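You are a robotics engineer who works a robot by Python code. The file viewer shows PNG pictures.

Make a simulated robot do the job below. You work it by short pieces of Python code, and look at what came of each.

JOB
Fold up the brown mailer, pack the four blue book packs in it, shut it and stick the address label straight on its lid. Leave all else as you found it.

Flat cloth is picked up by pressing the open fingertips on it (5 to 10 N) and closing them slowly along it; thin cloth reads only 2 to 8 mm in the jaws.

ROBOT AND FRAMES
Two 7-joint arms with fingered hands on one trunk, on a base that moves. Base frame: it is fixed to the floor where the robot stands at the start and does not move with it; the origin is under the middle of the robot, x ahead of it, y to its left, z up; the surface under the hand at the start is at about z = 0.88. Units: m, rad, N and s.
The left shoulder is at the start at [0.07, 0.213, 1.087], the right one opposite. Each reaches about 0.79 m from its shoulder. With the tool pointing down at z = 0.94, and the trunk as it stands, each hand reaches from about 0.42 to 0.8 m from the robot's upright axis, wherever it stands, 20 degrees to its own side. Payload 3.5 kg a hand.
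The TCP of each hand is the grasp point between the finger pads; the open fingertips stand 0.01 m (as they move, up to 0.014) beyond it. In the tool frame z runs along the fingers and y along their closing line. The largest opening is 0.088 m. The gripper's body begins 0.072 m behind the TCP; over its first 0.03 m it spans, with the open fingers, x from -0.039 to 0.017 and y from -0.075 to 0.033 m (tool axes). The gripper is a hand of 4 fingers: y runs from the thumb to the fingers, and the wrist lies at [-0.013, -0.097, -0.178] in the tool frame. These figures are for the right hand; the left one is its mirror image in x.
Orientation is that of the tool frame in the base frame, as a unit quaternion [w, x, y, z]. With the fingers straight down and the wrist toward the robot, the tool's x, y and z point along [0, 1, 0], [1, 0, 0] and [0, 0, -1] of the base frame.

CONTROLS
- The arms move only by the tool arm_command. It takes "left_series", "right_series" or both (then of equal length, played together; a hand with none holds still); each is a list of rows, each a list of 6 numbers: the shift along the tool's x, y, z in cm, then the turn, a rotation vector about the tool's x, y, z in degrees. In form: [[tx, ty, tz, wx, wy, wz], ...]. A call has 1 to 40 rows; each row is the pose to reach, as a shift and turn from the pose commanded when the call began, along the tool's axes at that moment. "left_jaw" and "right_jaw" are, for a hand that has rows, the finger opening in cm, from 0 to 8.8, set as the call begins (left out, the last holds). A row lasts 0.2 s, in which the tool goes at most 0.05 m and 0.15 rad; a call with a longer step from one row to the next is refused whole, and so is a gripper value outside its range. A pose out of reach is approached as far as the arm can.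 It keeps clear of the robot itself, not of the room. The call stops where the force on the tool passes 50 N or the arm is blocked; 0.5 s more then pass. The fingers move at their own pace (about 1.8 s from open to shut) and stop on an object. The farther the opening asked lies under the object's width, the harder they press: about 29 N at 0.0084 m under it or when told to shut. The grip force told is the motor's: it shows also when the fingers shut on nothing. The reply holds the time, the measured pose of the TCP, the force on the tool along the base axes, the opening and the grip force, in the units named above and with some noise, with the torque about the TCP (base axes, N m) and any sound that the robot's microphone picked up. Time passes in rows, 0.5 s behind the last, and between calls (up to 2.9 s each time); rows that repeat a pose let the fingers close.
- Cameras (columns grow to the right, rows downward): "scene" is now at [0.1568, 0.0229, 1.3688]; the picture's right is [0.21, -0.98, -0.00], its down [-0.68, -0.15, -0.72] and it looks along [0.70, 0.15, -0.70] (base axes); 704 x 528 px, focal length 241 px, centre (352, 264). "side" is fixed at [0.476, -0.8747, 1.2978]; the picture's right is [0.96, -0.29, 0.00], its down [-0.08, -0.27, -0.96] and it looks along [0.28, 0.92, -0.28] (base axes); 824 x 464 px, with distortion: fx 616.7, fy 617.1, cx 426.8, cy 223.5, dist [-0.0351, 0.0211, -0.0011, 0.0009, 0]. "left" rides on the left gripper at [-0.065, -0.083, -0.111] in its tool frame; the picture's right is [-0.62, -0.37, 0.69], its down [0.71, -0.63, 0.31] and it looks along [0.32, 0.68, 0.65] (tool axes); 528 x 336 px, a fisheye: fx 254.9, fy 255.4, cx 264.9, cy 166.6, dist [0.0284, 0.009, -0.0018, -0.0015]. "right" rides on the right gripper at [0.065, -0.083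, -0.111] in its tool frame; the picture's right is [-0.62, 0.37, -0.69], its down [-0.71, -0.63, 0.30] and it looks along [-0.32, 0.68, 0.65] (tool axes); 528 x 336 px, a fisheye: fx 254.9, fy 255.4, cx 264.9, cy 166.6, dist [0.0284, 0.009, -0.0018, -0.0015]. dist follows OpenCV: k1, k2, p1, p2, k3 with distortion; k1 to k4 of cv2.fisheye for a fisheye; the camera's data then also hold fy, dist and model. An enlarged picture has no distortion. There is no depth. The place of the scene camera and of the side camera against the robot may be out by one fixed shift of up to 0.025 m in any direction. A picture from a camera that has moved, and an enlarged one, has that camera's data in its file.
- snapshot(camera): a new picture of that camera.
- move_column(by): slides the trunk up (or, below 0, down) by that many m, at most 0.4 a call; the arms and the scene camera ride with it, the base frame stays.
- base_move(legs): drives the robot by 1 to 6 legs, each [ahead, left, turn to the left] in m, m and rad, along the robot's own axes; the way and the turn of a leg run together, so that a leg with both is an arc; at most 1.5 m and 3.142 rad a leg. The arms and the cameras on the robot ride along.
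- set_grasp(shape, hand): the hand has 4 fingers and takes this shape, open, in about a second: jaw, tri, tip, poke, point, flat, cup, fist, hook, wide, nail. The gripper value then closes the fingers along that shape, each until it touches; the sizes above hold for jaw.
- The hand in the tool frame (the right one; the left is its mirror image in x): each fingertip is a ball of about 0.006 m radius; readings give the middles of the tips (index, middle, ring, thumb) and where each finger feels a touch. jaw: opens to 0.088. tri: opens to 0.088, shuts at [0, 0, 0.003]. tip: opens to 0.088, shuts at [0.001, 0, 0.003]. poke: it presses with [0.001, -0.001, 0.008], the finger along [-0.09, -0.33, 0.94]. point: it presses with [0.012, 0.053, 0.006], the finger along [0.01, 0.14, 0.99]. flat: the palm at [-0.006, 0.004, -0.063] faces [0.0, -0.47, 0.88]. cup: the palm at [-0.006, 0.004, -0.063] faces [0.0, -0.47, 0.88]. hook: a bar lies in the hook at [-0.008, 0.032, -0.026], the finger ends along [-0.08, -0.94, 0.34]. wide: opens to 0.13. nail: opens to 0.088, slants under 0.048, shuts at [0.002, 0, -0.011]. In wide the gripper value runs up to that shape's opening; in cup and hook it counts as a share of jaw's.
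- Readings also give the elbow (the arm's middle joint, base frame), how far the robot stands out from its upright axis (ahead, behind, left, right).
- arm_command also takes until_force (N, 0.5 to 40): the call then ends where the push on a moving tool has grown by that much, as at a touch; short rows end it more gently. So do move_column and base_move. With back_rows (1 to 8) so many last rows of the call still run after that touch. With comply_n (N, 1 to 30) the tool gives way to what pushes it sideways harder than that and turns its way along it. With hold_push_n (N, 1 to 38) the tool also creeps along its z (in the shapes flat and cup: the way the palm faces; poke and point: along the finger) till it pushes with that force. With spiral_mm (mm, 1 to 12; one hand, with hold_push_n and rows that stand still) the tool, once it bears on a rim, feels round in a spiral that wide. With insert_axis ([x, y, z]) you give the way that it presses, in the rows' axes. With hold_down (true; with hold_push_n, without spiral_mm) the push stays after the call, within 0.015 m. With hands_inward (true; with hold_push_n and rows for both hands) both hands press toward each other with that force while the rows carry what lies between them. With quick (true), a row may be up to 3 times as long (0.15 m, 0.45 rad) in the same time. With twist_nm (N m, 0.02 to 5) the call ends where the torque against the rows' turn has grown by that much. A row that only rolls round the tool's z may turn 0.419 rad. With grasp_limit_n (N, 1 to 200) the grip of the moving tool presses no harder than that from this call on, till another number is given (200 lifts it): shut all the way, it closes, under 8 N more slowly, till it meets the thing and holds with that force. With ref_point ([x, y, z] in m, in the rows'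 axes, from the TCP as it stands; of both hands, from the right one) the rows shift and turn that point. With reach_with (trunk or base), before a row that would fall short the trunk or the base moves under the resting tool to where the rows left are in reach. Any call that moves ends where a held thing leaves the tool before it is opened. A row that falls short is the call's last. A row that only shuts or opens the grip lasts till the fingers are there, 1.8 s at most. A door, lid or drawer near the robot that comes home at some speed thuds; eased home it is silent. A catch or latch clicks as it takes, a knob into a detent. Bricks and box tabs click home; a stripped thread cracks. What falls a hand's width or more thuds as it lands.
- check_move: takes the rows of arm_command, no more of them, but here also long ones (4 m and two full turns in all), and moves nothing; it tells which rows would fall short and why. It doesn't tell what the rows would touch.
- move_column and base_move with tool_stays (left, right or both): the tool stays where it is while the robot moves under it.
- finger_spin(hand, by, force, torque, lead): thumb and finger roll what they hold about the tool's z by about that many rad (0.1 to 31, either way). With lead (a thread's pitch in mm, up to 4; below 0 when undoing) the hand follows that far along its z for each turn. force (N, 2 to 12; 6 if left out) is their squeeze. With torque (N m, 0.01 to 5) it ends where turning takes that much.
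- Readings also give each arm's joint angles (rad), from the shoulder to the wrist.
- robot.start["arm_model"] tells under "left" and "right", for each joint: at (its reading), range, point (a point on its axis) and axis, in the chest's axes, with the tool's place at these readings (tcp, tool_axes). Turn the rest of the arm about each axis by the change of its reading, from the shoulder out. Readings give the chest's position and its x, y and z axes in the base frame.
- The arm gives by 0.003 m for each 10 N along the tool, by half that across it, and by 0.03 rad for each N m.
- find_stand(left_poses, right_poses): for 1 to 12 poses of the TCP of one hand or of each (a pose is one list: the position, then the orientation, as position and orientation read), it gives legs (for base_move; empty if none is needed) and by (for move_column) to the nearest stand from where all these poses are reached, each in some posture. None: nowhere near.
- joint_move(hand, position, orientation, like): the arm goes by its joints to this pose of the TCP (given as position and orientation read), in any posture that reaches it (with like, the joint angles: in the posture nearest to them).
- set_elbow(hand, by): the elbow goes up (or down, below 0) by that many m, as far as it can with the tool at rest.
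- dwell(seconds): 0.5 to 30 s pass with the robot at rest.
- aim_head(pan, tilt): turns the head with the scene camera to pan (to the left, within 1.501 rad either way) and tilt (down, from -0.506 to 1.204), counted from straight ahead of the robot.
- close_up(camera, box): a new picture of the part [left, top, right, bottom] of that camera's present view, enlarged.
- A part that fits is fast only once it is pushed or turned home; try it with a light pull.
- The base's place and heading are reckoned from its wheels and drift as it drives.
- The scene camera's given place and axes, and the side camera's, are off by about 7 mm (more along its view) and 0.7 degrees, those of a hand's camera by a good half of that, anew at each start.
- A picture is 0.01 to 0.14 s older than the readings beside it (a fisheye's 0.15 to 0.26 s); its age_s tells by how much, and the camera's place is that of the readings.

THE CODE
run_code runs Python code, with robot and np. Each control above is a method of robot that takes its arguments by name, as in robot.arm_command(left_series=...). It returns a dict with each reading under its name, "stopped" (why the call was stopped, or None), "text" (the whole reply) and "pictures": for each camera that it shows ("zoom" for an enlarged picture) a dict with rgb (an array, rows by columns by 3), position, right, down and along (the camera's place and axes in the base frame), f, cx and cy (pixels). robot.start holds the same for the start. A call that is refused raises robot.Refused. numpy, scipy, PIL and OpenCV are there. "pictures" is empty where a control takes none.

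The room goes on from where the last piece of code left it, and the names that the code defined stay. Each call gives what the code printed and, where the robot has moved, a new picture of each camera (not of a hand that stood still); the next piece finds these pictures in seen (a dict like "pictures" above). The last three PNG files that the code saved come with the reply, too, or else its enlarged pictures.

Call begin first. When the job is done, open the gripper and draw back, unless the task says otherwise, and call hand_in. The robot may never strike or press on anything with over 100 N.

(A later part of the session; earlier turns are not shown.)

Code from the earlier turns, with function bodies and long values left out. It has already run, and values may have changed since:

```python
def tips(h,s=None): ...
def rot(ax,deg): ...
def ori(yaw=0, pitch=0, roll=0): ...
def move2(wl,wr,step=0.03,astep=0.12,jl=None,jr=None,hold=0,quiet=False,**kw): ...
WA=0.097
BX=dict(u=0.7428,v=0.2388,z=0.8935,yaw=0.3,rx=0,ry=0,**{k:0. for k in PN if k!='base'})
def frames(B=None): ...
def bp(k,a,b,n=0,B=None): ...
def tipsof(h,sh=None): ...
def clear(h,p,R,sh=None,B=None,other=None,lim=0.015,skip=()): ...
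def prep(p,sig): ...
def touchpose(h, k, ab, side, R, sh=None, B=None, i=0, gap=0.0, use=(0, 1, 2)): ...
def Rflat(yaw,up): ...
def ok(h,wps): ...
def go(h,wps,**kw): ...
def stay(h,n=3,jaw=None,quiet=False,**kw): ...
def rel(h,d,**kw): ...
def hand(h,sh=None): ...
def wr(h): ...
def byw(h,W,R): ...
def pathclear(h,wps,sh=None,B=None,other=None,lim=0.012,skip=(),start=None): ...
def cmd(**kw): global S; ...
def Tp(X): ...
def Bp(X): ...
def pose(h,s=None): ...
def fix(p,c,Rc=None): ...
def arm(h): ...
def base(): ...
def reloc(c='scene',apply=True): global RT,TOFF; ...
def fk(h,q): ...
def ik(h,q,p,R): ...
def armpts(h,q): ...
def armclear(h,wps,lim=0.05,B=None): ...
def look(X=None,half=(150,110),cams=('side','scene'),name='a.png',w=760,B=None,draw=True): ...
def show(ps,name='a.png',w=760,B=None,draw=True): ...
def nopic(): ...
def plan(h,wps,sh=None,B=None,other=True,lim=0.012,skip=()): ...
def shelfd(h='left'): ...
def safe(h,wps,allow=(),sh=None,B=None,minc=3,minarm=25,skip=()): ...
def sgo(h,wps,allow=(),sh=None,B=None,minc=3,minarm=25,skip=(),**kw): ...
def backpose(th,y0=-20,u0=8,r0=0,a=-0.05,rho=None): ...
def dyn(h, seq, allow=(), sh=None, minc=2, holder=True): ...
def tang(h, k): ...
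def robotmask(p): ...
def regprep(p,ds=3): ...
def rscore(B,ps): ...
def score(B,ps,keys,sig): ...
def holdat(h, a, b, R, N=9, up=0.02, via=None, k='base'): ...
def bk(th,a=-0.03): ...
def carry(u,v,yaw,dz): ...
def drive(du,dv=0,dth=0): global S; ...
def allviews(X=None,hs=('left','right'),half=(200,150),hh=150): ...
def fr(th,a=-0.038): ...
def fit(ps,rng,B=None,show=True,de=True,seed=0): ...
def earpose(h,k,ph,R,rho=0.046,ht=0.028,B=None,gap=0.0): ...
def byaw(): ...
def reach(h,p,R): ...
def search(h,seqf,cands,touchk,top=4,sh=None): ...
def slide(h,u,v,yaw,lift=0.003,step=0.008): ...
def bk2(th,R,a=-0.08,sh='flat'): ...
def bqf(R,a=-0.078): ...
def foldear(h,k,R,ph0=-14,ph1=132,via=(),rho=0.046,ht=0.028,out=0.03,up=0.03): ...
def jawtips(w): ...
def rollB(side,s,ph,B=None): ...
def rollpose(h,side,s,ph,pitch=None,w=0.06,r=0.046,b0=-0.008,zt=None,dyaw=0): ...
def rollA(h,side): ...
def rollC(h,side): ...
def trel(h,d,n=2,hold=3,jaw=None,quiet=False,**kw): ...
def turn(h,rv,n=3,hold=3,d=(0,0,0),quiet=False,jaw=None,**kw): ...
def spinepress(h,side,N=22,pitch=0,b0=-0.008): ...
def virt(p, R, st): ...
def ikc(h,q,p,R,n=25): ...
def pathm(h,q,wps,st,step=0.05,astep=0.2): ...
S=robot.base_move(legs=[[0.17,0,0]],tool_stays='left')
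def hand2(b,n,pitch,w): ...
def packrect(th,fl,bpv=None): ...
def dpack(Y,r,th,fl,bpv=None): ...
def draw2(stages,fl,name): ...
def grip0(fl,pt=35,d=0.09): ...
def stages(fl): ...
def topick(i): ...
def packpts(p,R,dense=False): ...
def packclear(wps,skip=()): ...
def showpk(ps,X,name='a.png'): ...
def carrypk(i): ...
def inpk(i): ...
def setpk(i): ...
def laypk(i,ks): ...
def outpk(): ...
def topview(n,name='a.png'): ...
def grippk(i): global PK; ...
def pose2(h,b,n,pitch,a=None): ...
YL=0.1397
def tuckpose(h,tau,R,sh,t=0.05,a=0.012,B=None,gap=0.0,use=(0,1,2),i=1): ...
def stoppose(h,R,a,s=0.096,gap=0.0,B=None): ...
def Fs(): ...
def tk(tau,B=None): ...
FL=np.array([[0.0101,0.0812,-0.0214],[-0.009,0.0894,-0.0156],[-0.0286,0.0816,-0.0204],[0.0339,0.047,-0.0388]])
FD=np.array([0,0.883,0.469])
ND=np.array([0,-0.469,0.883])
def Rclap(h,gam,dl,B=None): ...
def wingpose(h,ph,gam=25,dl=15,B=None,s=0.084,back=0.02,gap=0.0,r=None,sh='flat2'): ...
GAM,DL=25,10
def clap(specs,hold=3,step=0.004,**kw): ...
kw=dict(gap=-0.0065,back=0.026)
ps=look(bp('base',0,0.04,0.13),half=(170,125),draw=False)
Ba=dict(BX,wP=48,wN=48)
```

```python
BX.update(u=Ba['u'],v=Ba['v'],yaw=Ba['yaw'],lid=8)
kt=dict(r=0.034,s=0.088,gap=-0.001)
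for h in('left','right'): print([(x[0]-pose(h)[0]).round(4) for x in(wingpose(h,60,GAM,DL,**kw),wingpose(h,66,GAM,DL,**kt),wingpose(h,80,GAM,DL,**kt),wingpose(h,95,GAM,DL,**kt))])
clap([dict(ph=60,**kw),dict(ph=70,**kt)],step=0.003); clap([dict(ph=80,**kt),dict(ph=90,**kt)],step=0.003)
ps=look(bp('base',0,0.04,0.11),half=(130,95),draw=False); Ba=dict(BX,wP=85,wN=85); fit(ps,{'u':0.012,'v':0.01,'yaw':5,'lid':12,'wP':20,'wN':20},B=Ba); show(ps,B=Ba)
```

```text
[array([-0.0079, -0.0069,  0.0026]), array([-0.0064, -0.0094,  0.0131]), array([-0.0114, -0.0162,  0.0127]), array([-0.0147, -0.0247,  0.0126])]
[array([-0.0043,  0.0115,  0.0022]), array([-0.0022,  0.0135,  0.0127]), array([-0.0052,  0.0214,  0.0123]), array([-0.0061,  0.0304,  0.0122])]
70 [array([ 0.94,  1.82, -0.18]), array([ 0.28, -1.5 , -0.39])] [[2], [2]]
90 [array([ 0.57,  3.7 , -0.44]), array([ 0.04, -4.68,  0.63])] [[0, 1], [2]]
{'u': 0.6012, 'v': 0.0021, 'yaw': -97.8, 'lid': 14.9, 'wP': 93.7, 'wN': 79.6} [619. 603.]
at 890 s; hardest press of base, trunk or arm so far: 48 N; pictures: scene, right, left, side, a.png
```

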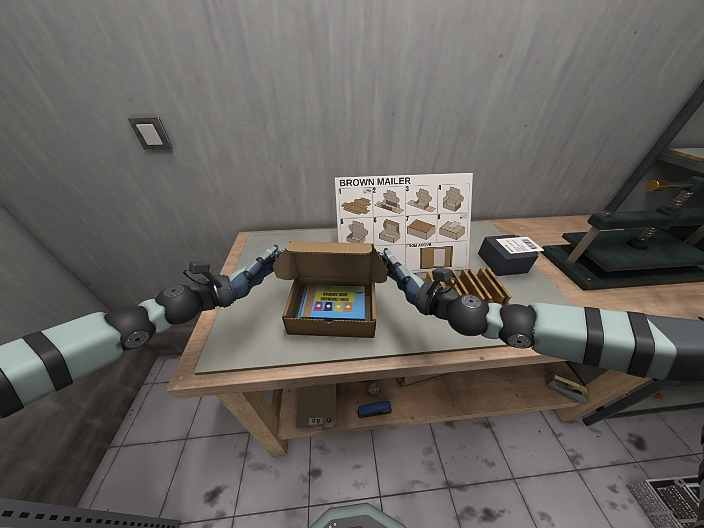

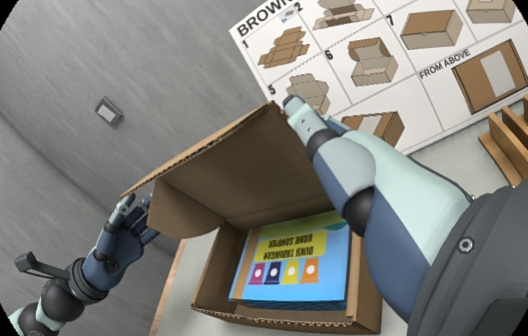

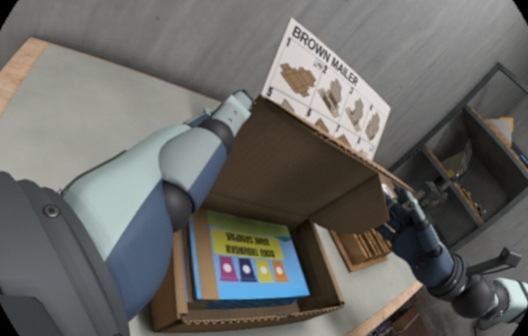

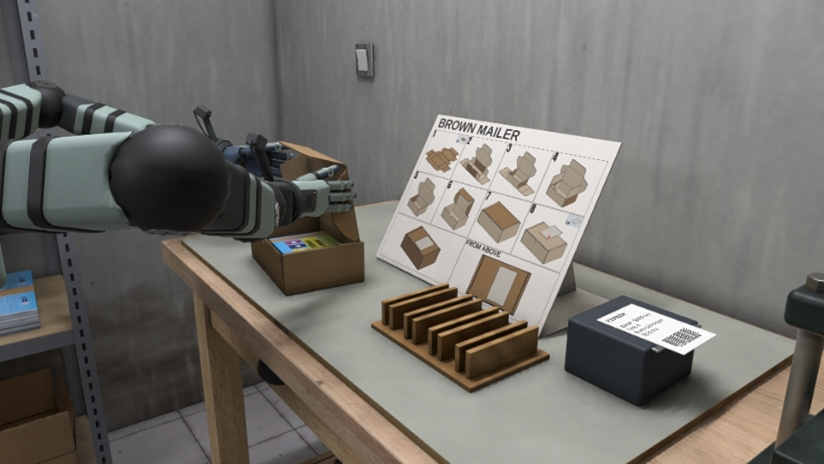

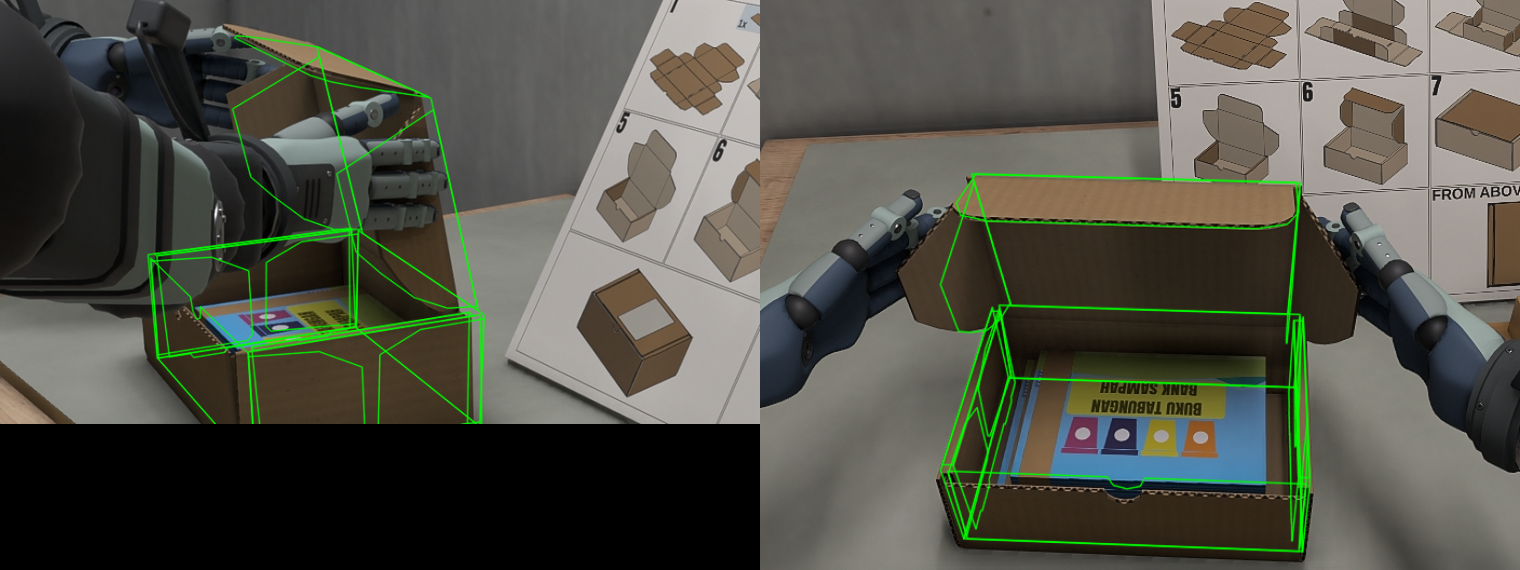

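```python
Ba=dict(BX,u=0.592,wP=58,wN=58,lid=12); fit(ps,{'u':0.015,'v':0.01,'yaw':5,'lid':10,'wP':20,'wN':20,'tuck':6},B=Ba); show(ps,B=Ba)
def wtouch(B):
    for h,k,sg in(('left','wN',-1),('right','wP',1)):
        p,R=pose(h); Rk,tk_=frames(B)[k]
        print(h,'touch',[(((p+R@np.array(t)-tk_)@Rk-[sg*WA,YL,0])*[sg,1,1]).round(4).tolist() for t in S.get(h+'_touch') or [] if t],'tips',(((tips(h)[:3]-tk_)@Rk-[sg*WA,YL,0])*[sg,1,1]).round(4).tolist())
wtouch(Ba)
```

```text
{'u': 0.5933, 'v': 0.003, 'yaw': -97.7, 'lid': 13.2, 'wP': 58.0, 'wN': 56.2, 'tuck': 63.2} [839. 838.]
left touch [[0.0128, 0.1083, 0.0006], [0.0095, 0.0865, -0.0001]] tips [[0.0119, 0.1089, -0.0057], [0.0084, 0.0878, -0.0045], [0.0236, 0.0737, -0.006]]
right touch [[0.0245, 0.072, -0.0005]] tips [[0.0131, 0.1063, -0.0067], [0.0108, 0.0872, -0.006], [0.0238, 0.0711, -0.0048]]
at 890 s; hardest press of base, trunk or arm so far: 48 N; pictures: a.png
```

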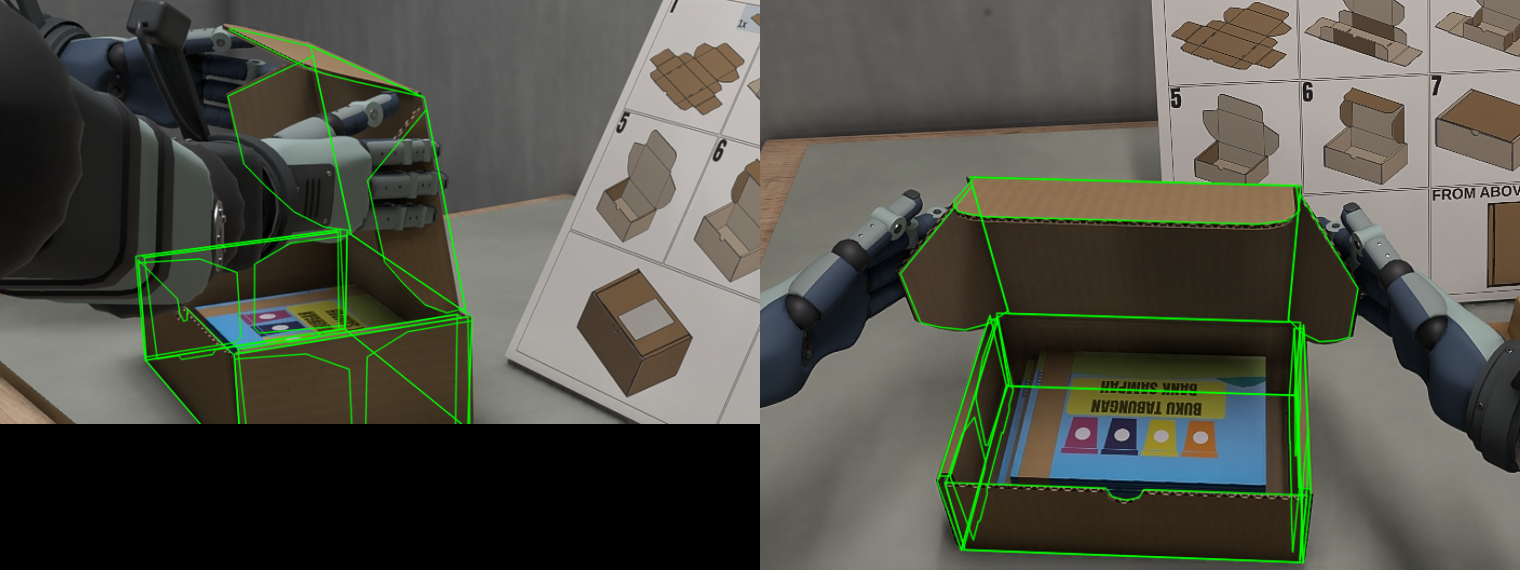

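```python
BX.update(Ba); ad=frames()['base'][0][:,0]; bd=frames()['base'][0][:,1]
pl,Rl=pose('left'); pr,Rr=pose('right')
move2([(pl-ad*0.012+bd*0.003,Rl),(pl-ad*0.04,Rl)],[(pr+ad*0.012+bd*0.003,Rr),(pr+ad*0.04,Rr)],step=0.006,hold=2,quiet=True)
ps=look(bp('base',0,0.04,0.11),half=(130,95),draw=False); BX.update(wP=40,wN=40); fit(ps,{'u':0.006,'v':0.006,'yaw':3,'lid':8,'wP':15,'wN':15,'tuck':6}); show(ps)
GAM,DL=46,12
for h in('left','right'):
    seq=[wingpose(h,ph,GAM,DL,r=0.05,s=0.084) for ph in(BX['wP']-12,50,70,95)]+[wingpose(h,95,GAM,DL,r=0.024,s=0.10,B=dict(BX,lid=l)) for l in(8,30,55)]
    print(h,ok(h,[x[:2] for x in seq]),[[x for x in clear(h,p,R,'flat2',B,lim=0.010) if not(x[1][0]=='w' and x[2][:3]=='tip')][:2] for p,R,B in seq],armclear(h,[x[:2] for x in seq])[0])
```

```text
{'u': 0.5911, 'v': 0.0043, 'yaw': -97.9, 'lid': 9.4, 'wP': 35.1, 'wN': 38.1, 'tuck': 63.3} [862. 864.]
left True [[(3, 'wN', 'f1')], [(2, 'wN', 'f1')], [(6, 'wN', 'f1')], [(8, 'wN', 'f1')], [(9, 'wN', 'f1')], [(8, 'wN', 'f1')], [(7, 'lid', 'tip0'), (8, 'wN', 'f1')]] {}
right True [[(3, 'wP', 'f1')], [(2, 'wP', 'f1')], [(6, 'wP', 'f1')], [(8, 'wP', 'f1')], [(9, 'wP', 'f1')], [(8, 'wP', 'f1')], [(7, 'lid', 'tip0'), (8, 'wP', 'f1')]] {}
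at 892 s; hardest press of base, trunk or arm so far: 48 N; pictures: scene, right, left, side, a.png
```

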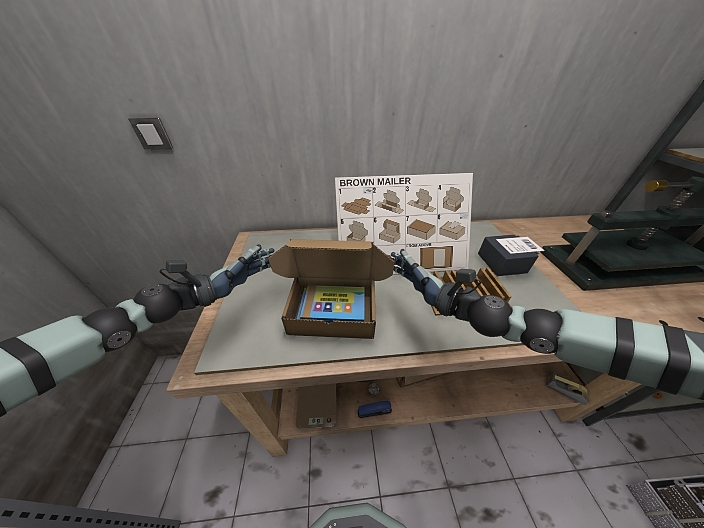

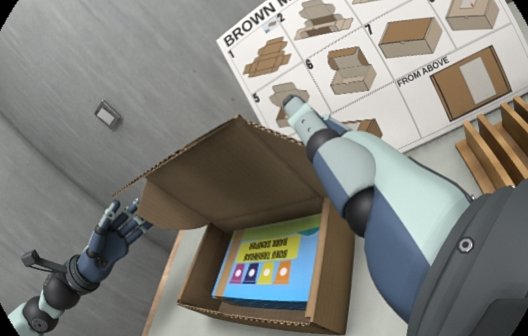

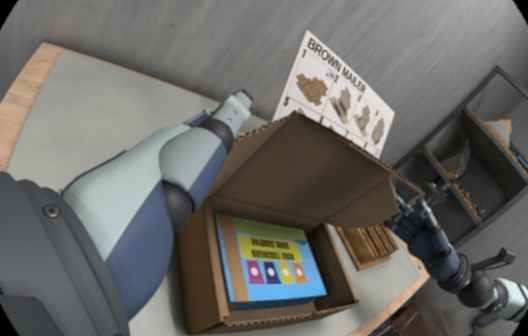

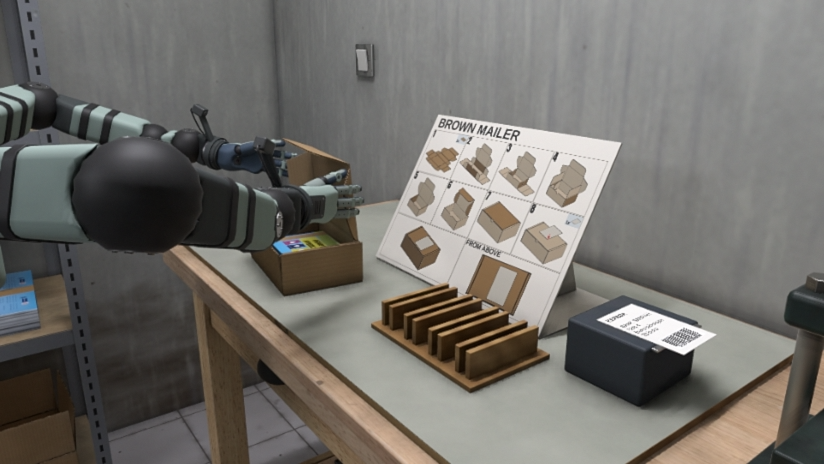

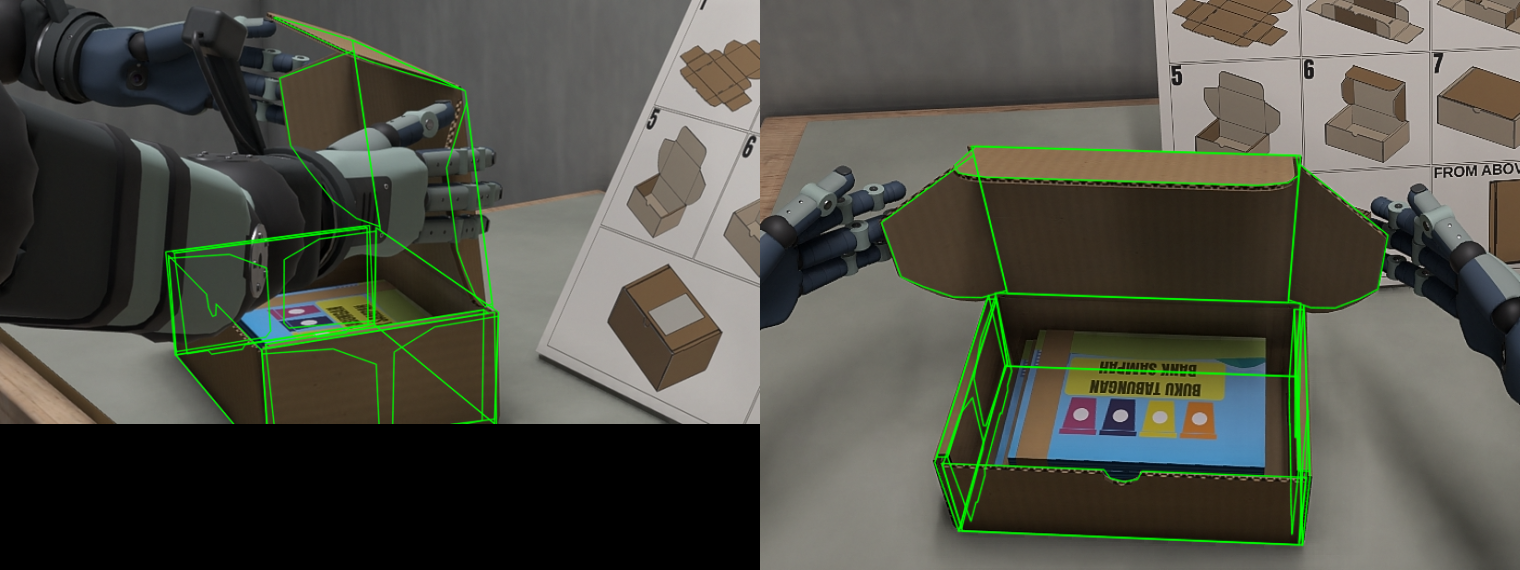

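```python
kt=dict(r=0.051,s=0.084,gap=-0.0015)
wl=[wingpose('left',25,GAM,DL,**kt)[:2]]; wr_=[wingpose('right',25,GAM,DL,**kt)[:2]]
wl=[(wl[0][0]-ad*0.012,wl[0][1])]+wl; wr_=[(wr_[0][0]+ad*0.012,wr_[0][1])]+wr_
safe('left',wl,allow=('wN',)); safe('right',wr_,allow=('wP',))
move2(wl,wr_,step=0.01,astep=0.06,hold=1,quiet=True)
clap([dict(ph=40,**kt),dict(ph=55,**kt)],step=0.003); clap([dict(ph=70,**kt)],step=0.003)
ps=look(bp('base',0,0.04,0.11),half=(130,95),draw=False); Ba=dict(BX,wP=65,wN=65); fit(ps,{'u':0.02,'v':0.01,'yaw':5,'lid':10,'wP':20,'wN':20},B=Ba); show(ps,B=Ba); wtouch(Ba)
```

```text
plan left {'wN': (9, 'f1', 0)} {}
 plan right {'wP': (6, 'tip2', 0)} {}
55 [array([ 0.61,  1.16, -0.11]), array([ 0.28, -1.37,  0.31])] [[2], [1, 2]]
70 [array([ 0.75,  1.5 , -0.78]), array([ 0.24, -1.66,  0.09])] [[1], [1, 2]]
{'u': 0.5883, 'v': 0.0047, 'yaw': -97.9, 'lid': 12.3, 'wP': 65.7, 'wN': 64.0} [779. 778.]
left touch [[0.0466, 0.0874, -0.0001]] tips [[0.0473, 0.1073, -0.0079], [0.0457, 0.0876, -0.0048], [0.0594, 0.0727, -0.0054]]
right touch [[0.0456, 0.0867, -0.0034], [0.0597, 0.0722, -0.0054]] tips [[0.0489, 0.1061, -0.0094], [0.0444, 0.0856, -0.0084], [0.0587, 0.0715, -0.011]]
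at 901 s; hardest press of base, trunk or arm so far: 48 N; pictures: scene, right, left, side, a.png
```

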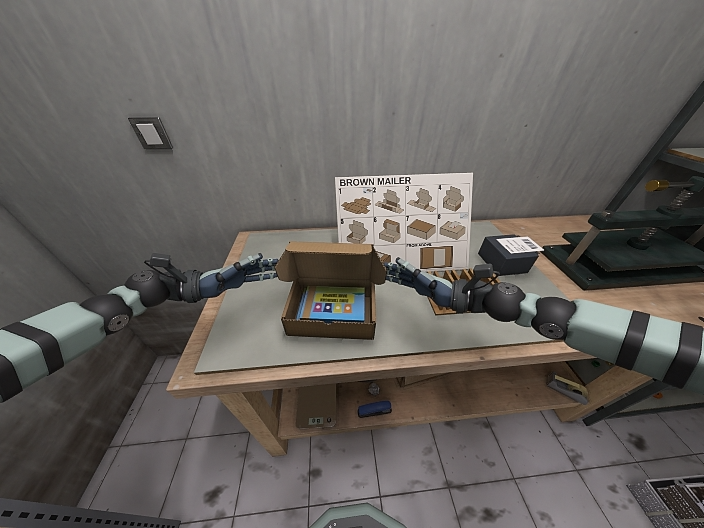

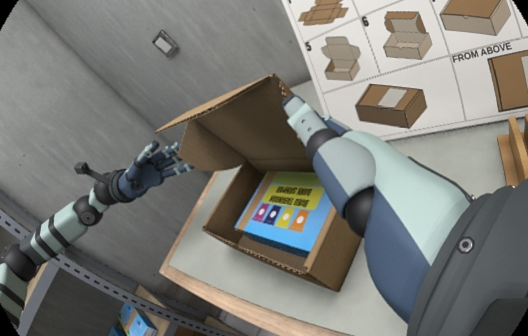

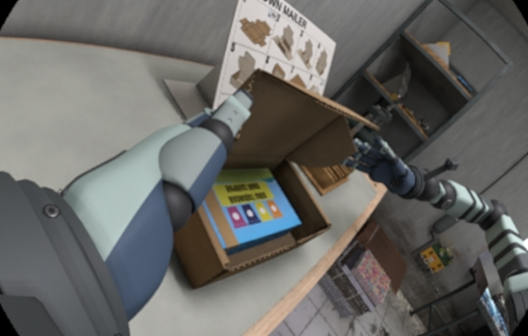

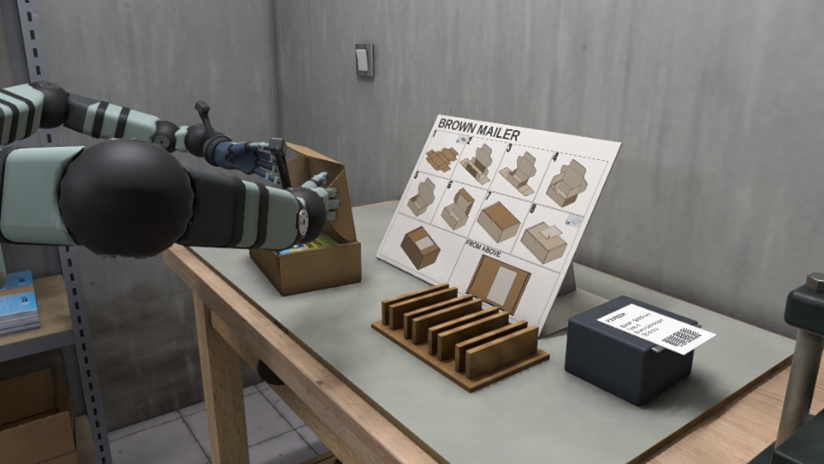

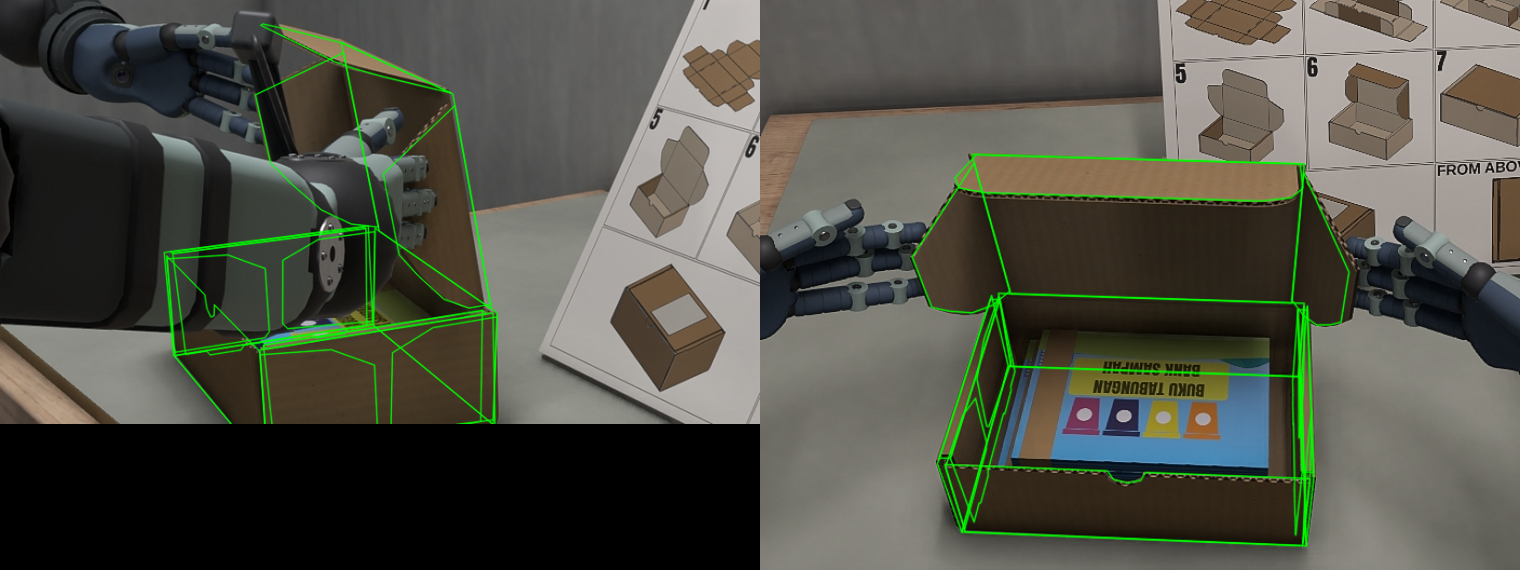

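```python
BX.update(u=Ba['u'],v=Ba['v'],yaw=Ba['yaw'],lid=9)
kt=dict(r=0.049,s=0.086,gap=-0.002)
clap([dict(ph=78,**kt),dict(ph=92,**kt)],step=0.003)
ps=look(bp('base',0,0.04,0.11),half=(130,95),draw=False); Ba=dict(BX,wP=88,wN=88); fit(ps,{'u':0.012,'v':0.008,'yaw':4,'lid':10,'wP':20,'wN':20},B=Ba); show(ps,B=Ba); wtouch(Ba)
```

```text
92 [array([-0.01,  1.79,  0.37]), array([-0.16, -1.97, -0.27])] [[1], [1]]
{'u': 0.5855, 'v': 0.0045, 'yaw': -98.8, 'lid': 9.8, 'wP': 93.8, 'wN': 84.0} [849. 848.]
left touch [[0.0432, 0.0857, 0.002]] tips [[0.047, 0.1058, -0.0043], [0.0439, 0.0862, -0.0034], [0.0591, 0.0718, -0.0066]]
right touch [[0.0439, 0.0865, -0.0001]] tips [[0.0443, 0.1052, -0.0103], [0.0436, 0.0868, -0.0043], [0.0519, 0.0709, -0.016]]
at 904 s; hardest press of base, trunk or arm so far: 48 N; pictures: scene, right, left, side, a.png
```

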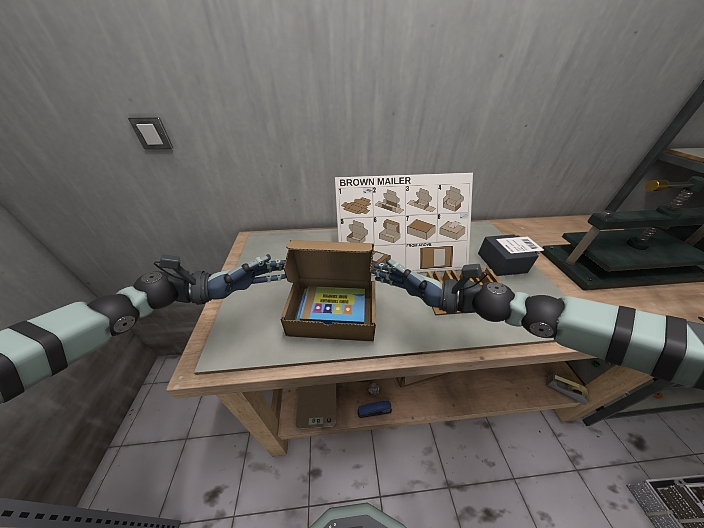

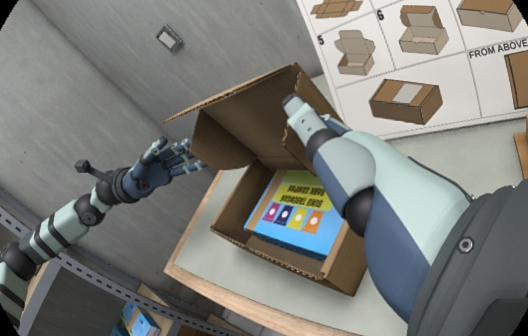

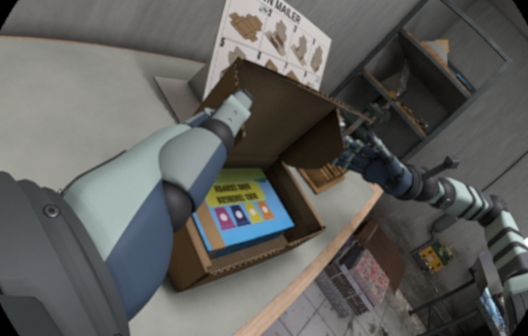

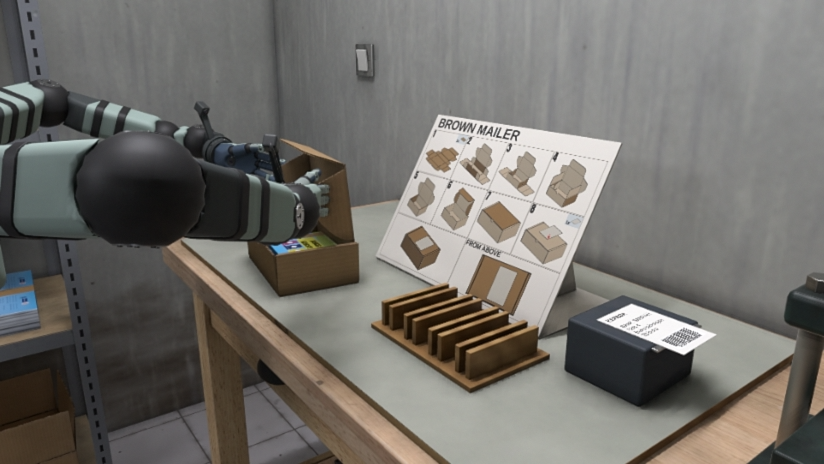

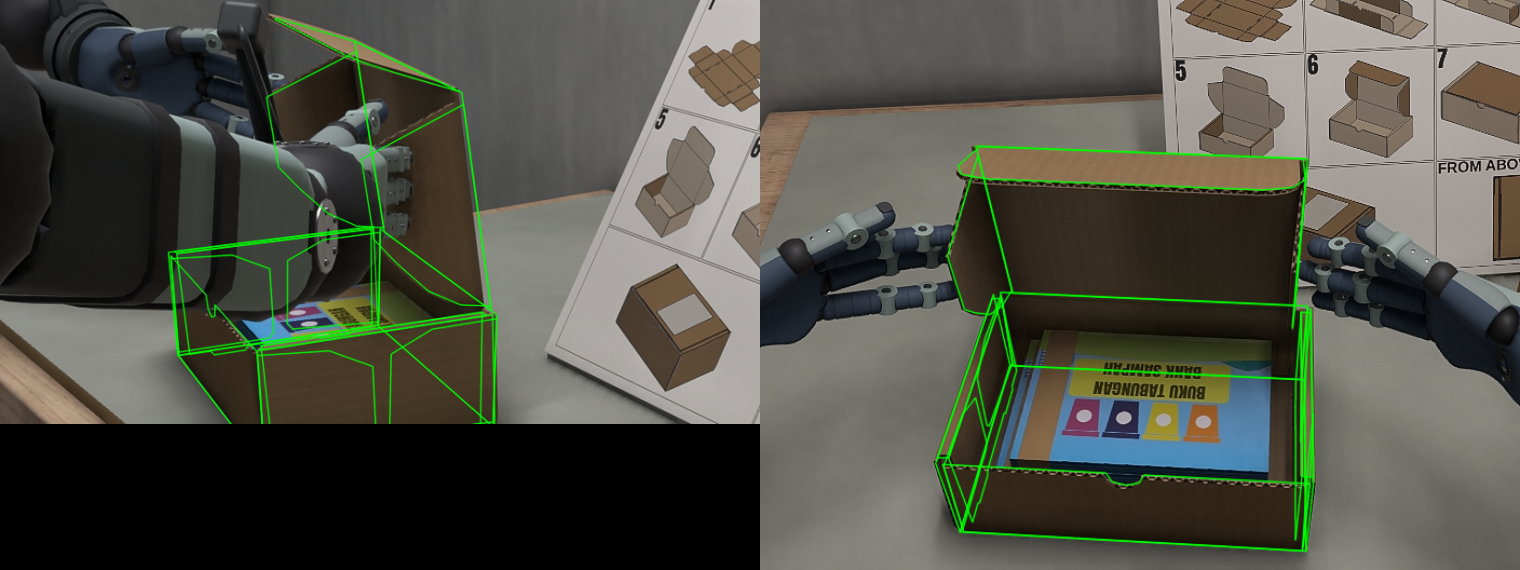

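```python
BX.update(u=Ba['u'],v=Ba['v'],yaw=Ba['yaw'],lid=9)
clap([dict(ph=75,**kt),dict(ph=52,**kt)],step=0.004,hold=1)
ps=look(bp('base',0,0.04,0.11),half=(130,95),draw=False); BX.update(wP=66,wN=60); fit(ps,{'u':0.005,'v':0.005,'yaw':3,'lid':6,'wP':12,'wN':12})
kt=dict(r=0.026,s=0.098,gap=-0.004)
clap([dict(ph=48,r=0.026,s=0.098,gap=0.003),dict(ph=60,**kt)],step=0.005,hold=1); clap([dict(ph=78,**kt),dict(ph=94,**kt)],step=0.002)
ps=look(bp('base',0,0.04,0.11),half=(130,95),draw=False); Ba=dict(BX,wP=88,wN=88); fit(ps,{'u':0.012,'v':0.008,'yaw':4,'lid':10,'wP':20,'wN':20},B=Ba); show(ps,B=Ba); wtouch(Ba)
```

```text
52 [array([-0.1, -0.3, -0.4]), array([-0.5, -0.7,  0.5])] [[], []]
{'u': 0.5854, 'v': 0.0046, 'yaw': -98.8, 'lid': 9.5, 'wP': 63.8, 'wN': 58.2} [771. 773.]
60 [array([ 0.7,  1.2, -0.5]), array([-0.1, -0.5, -0.2])] [[], [1]]
94 [array([ 0.75,  3.83, -0.13]), array([-0.01, -3.47,  0.08])] [[1], [1]]
{'u': 0.5855, 'v': 0.0044, 'yaw': -99.0, 'lid': 10.7, 'wP': 92.2, 'wN': 95.0} [884. 884.]
left touch [[0.0241, 0.0998, -0.001]] tips [[0.0264, 0.1201, -0.0073], [0.0246, 0.0998, -0.0045], [0.0389, 0.0861, -0.0119]]
right touch [[0.022, 0.0985, -0.0024]] tips [[0.025, 0.1204, -0.0092], [0.0212, 0.0996, -0.0068], [0.0326, 0.0849, -0.0148]]
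at 912 s; hardest press of base, trunk or arm so far: 48 N; pictures: scene, right, left, side, a.png
```

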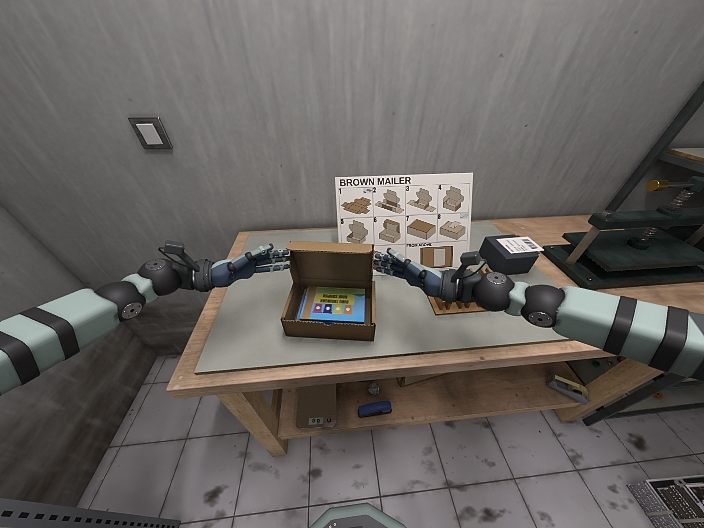

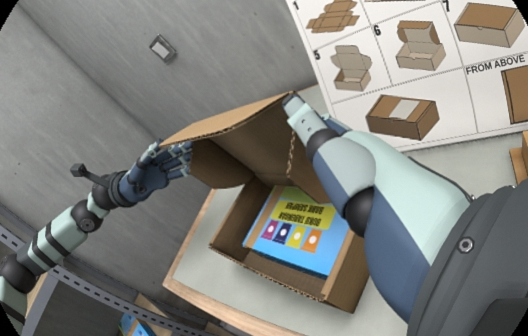

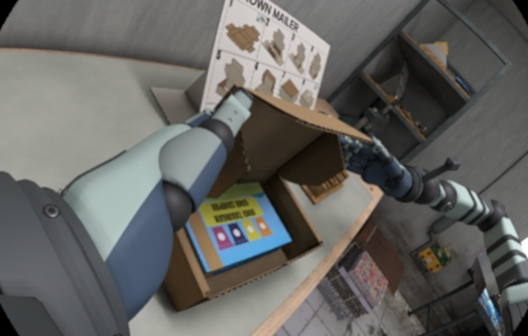

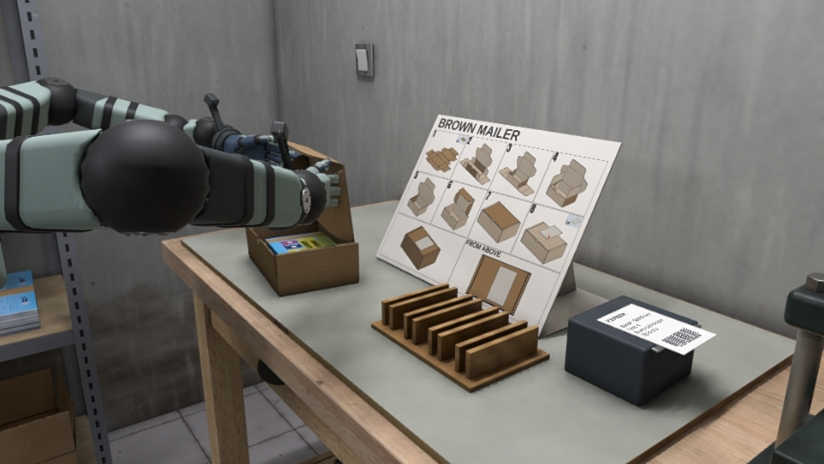

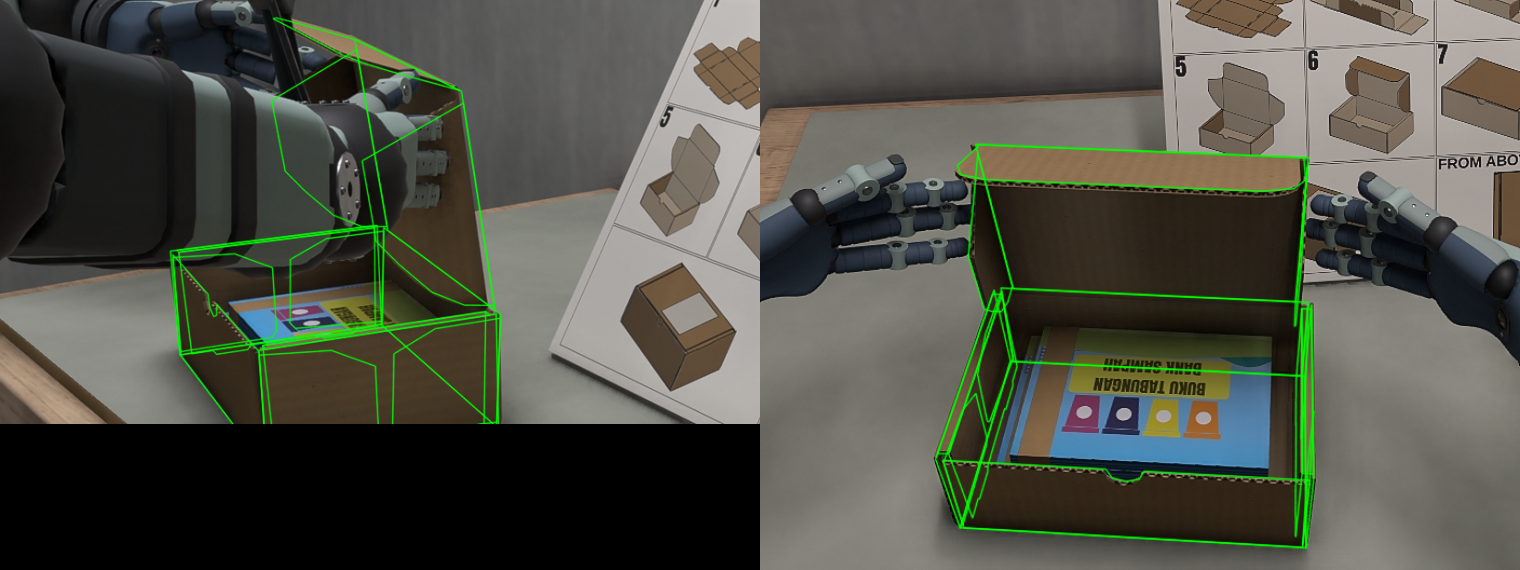

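```python
def lidto(ls,ph=95,**k):
    k={**kt,**k}; clap([dict(ph=ph,B=dict(BX,lid=l),**k) for l in ls],step=0.003)
lidto([14,20]); lidto([26,32])
ps=look(bp('base',0,0.02,0.10),half=(130,95),draw=False); Ba=dict(BX,wP=92,wN=92,lid=28); fit(ps,{'u':0.02,'v':0.008,'yaw':4,'lid':16,'wP':12,'wN':12},B=Ba); show(ps,B=Ba); wtouch(Ba)
```

```text
95 [array([0.4 , 3.09, 1.36]), array([ 0.49, -4.13,  0.43])] [[1], [1]]
95 [array([0.23, 0.95, 0.41]), array([-0.32, -0.87,  0.16])] [[1], [1]]
{'u': 0.5852, 'v': 0.0046, 'yaw': -98.8, 'lid': 13.5, 'wP': 80.0, 'wN': 94.9} [702. 852.]
left touch [[0.0551, 0.0849, -0.0016]] tips [[0.0548, 0.1052, -0.0102], [0.0557, 0.085, -0.0076], [0.0638, 0.0694, -0.0168]]
right touch [[0.0568, 0.0852, 0.0152]] tips [[0.0603, 0.1056, 0.0063], [0.0586, 0.0841, 0.0093], [0.0702, 0.0705, 0.0029]]
at 917 s; hardest press of base, trunk or arm so far: 48 N; pictures: scene, right, left, side, a.png
```

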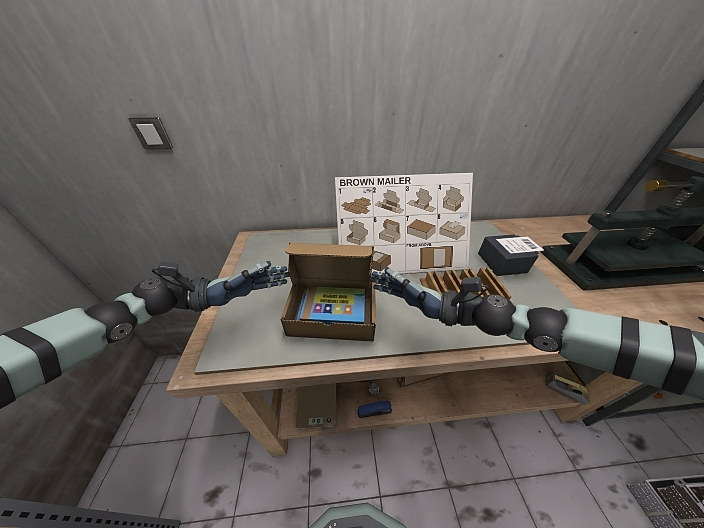

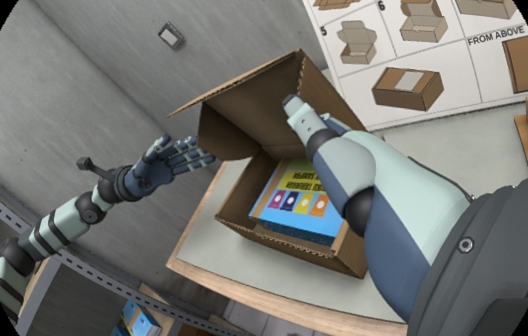

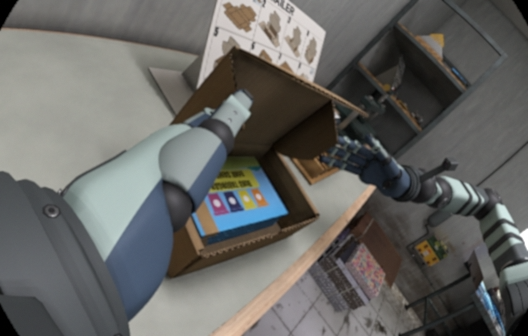

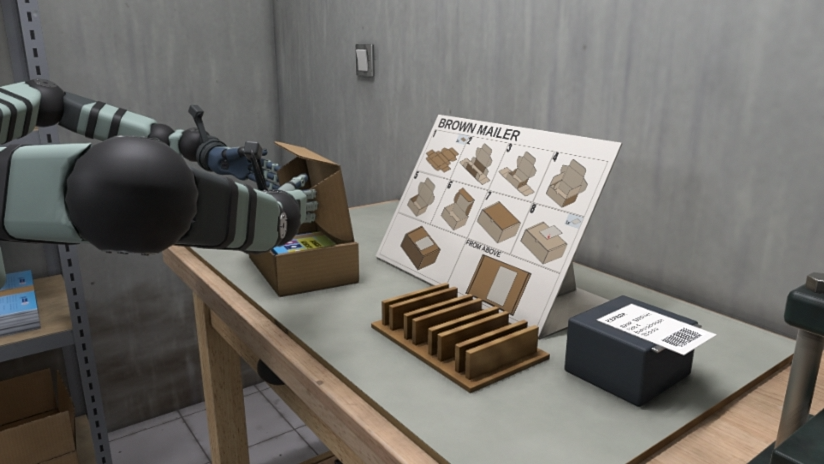

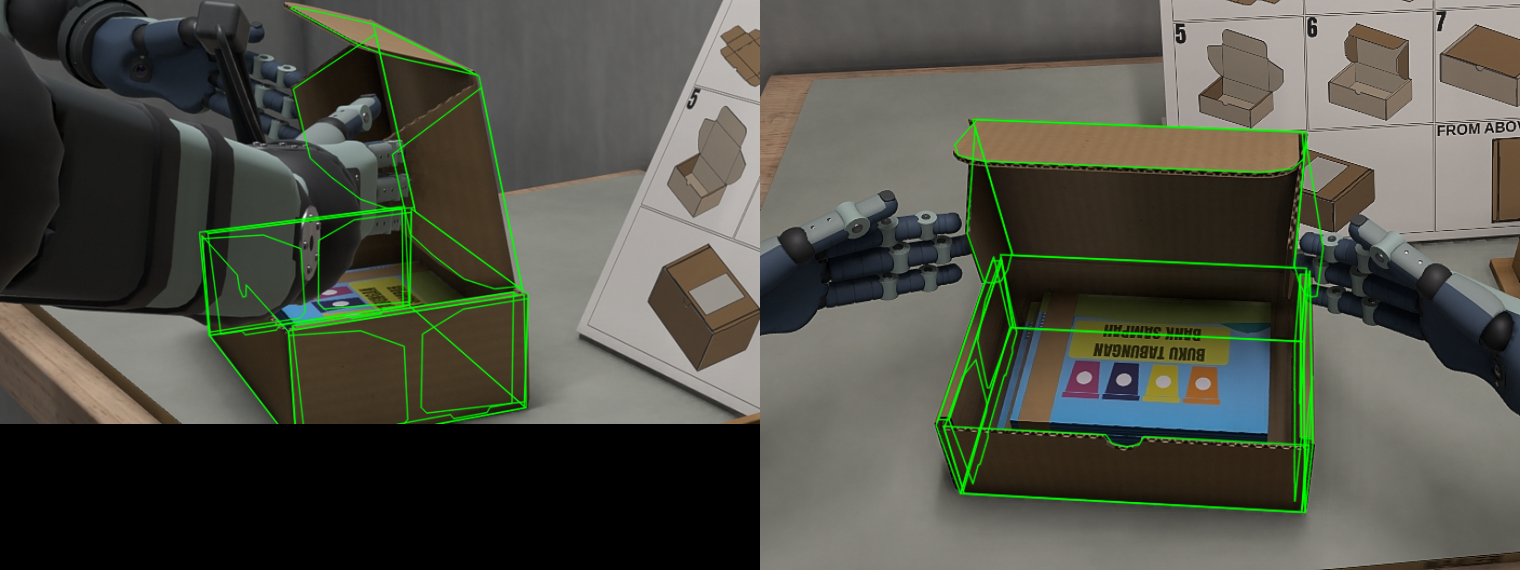

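```python
BX.update(u=Ba['u'],v=Ba['v'],yaw=Ba['yaw'],lid=10,wP=67,wN=67)
def cornerpose(h,lid,ph,c,w=0.052,r=0.044,s=0.100,k=1.0,B=None,sh=None,gapl=0.0,gapw=0.0):
    sg=1 if h=='right' else -1; B={**(B or BX),'lid':lid,'wP':ph,'wN':ph}; F=frames(B); Rb_=F['base'][0]; psi=lid+B['back']-90
    R=rot(Rb_[:,0],psi*k)@ori(B['yaw']+90+sg*c[0],c[1],sg*c[2])
    tp=tipsof(h,sh or jawtips(w))@R.T
    X=bp('wP' if sg>0 else 'wN',sg*(WA+r),YL+s,-0.0080-gapw,B); p=X-tp[3]
    Rk,tk_=F['lid']; n=-Rk[:,2]; d=min((p+tp[j]-tk_)@n for j in range(3))
    return p+n*(0.0077+gapl-d),R,B
def rate(h,c,w,k=1.0,s=0.100):
    best={}
    for lid,ph in[(10,60),(10,94),(30,94),(58,92)]:
        p,R,B=cornerpose(h,lid,ph,c,w,k=k,s=s)
        for d,kk,l in clear(h,p,R,jawtips(w),B,lim=0.012):
            if l[:3]=='tip' and kk in('lid','wP','wN'): continue
            if kk not in best or d<best[kk][0]: best[kk]=(d,l,lid,ph)
    p,R,B=cornerpose(h,10,94,c,w,k=k,s=s); Rk,tk_=frames(B)['lid']
    return best,((tipsof(h,jawtips(w))@R.T+p-tk_)@Rk-[0,YL,0]).round(3)[[0,3]].tolist()
for c in[(30,0,0),(30,0,15),(30,-12,15),(35,-12,25),(35,0,25),(40,-15,10)]:
    print(c,*rate('right',c,0.054))
nopic()
```

```text
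(30, 0, 0) {'wP': (-4, 'thumb', 10, 60), 'lid': (2, 'f0', 10, 60), 'tuck': (-4, 'thumb', 10, 94), 'pP': (7, 'tip3', 58, 92), 'iP': (9, 'tip3', 58, 92), 'sP': (9, 'tip3', 58, 92)} [[0.064, 0.099, -0.008], [0.102, 0.1, 0.048]]
(30, 0, 15) {'wP': (-4, 'thumb', 10, 60), 'lid': (3, 'f0', 10, 60), 'tuck': (4, 'thumb', 10, 94), 'pP': (7, 'tip3', 58, 92), 'iP': (9, 'tip3', 58, 92), 'sP': (9, 'tip3', 58, 92)} [[0.064, 0.1, -0.008], [0.102, 0.1, 0.048]]
(30, -12, 15) {'wP': (-4, 'thumb', 10, 60), 'lid': (5, 'f0', 10, 60), 'tuck': (-2, 'thumb', 10, 94), 'pP': (10, 'tip3', 58, 92), 'iP': (12, 'tip3', 58, 92), 'sP': (12, 'tip3', 58, 92)} [[0.062, 0.087, -0.008], [0.102, 0.1, 0.044]]
(35, -12, 25) {'wP': (0, 'thumb', 10, 60), 'lid': (5, 'f0', 10, 60), 'tuck': (2, 'thumb', 10, 94)} [[0.056, 0.089, -0.008], [0.102, 0.1, 0.04]]
(35, 0, 25) {'wP': (-2, 'thumb', 10, 60), 'lid': (4, 'f0', 10, 60), 'tuck': (9, 'thumb', 10, 94), 'pP': (10, 'tip3', 58, 92), 'iP': (12, 'tip3', 58, 92)} [[0.059, 0.101, -0.008], [0.102, 0.1, 0.044]]
(40, -15, 10) {'wP': (-4, 'thumb', 10, 94), 'lid': (4, 'f0', 10, 60), 'tuck': (-10, 'thumb', 10, 94)} [[0.054, 0.083, -0.008], [0.102, 0.1, 0.036]]
at 917 s; hardest press of base, trunk or arm so far: 48 N; pictures: n.png
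```

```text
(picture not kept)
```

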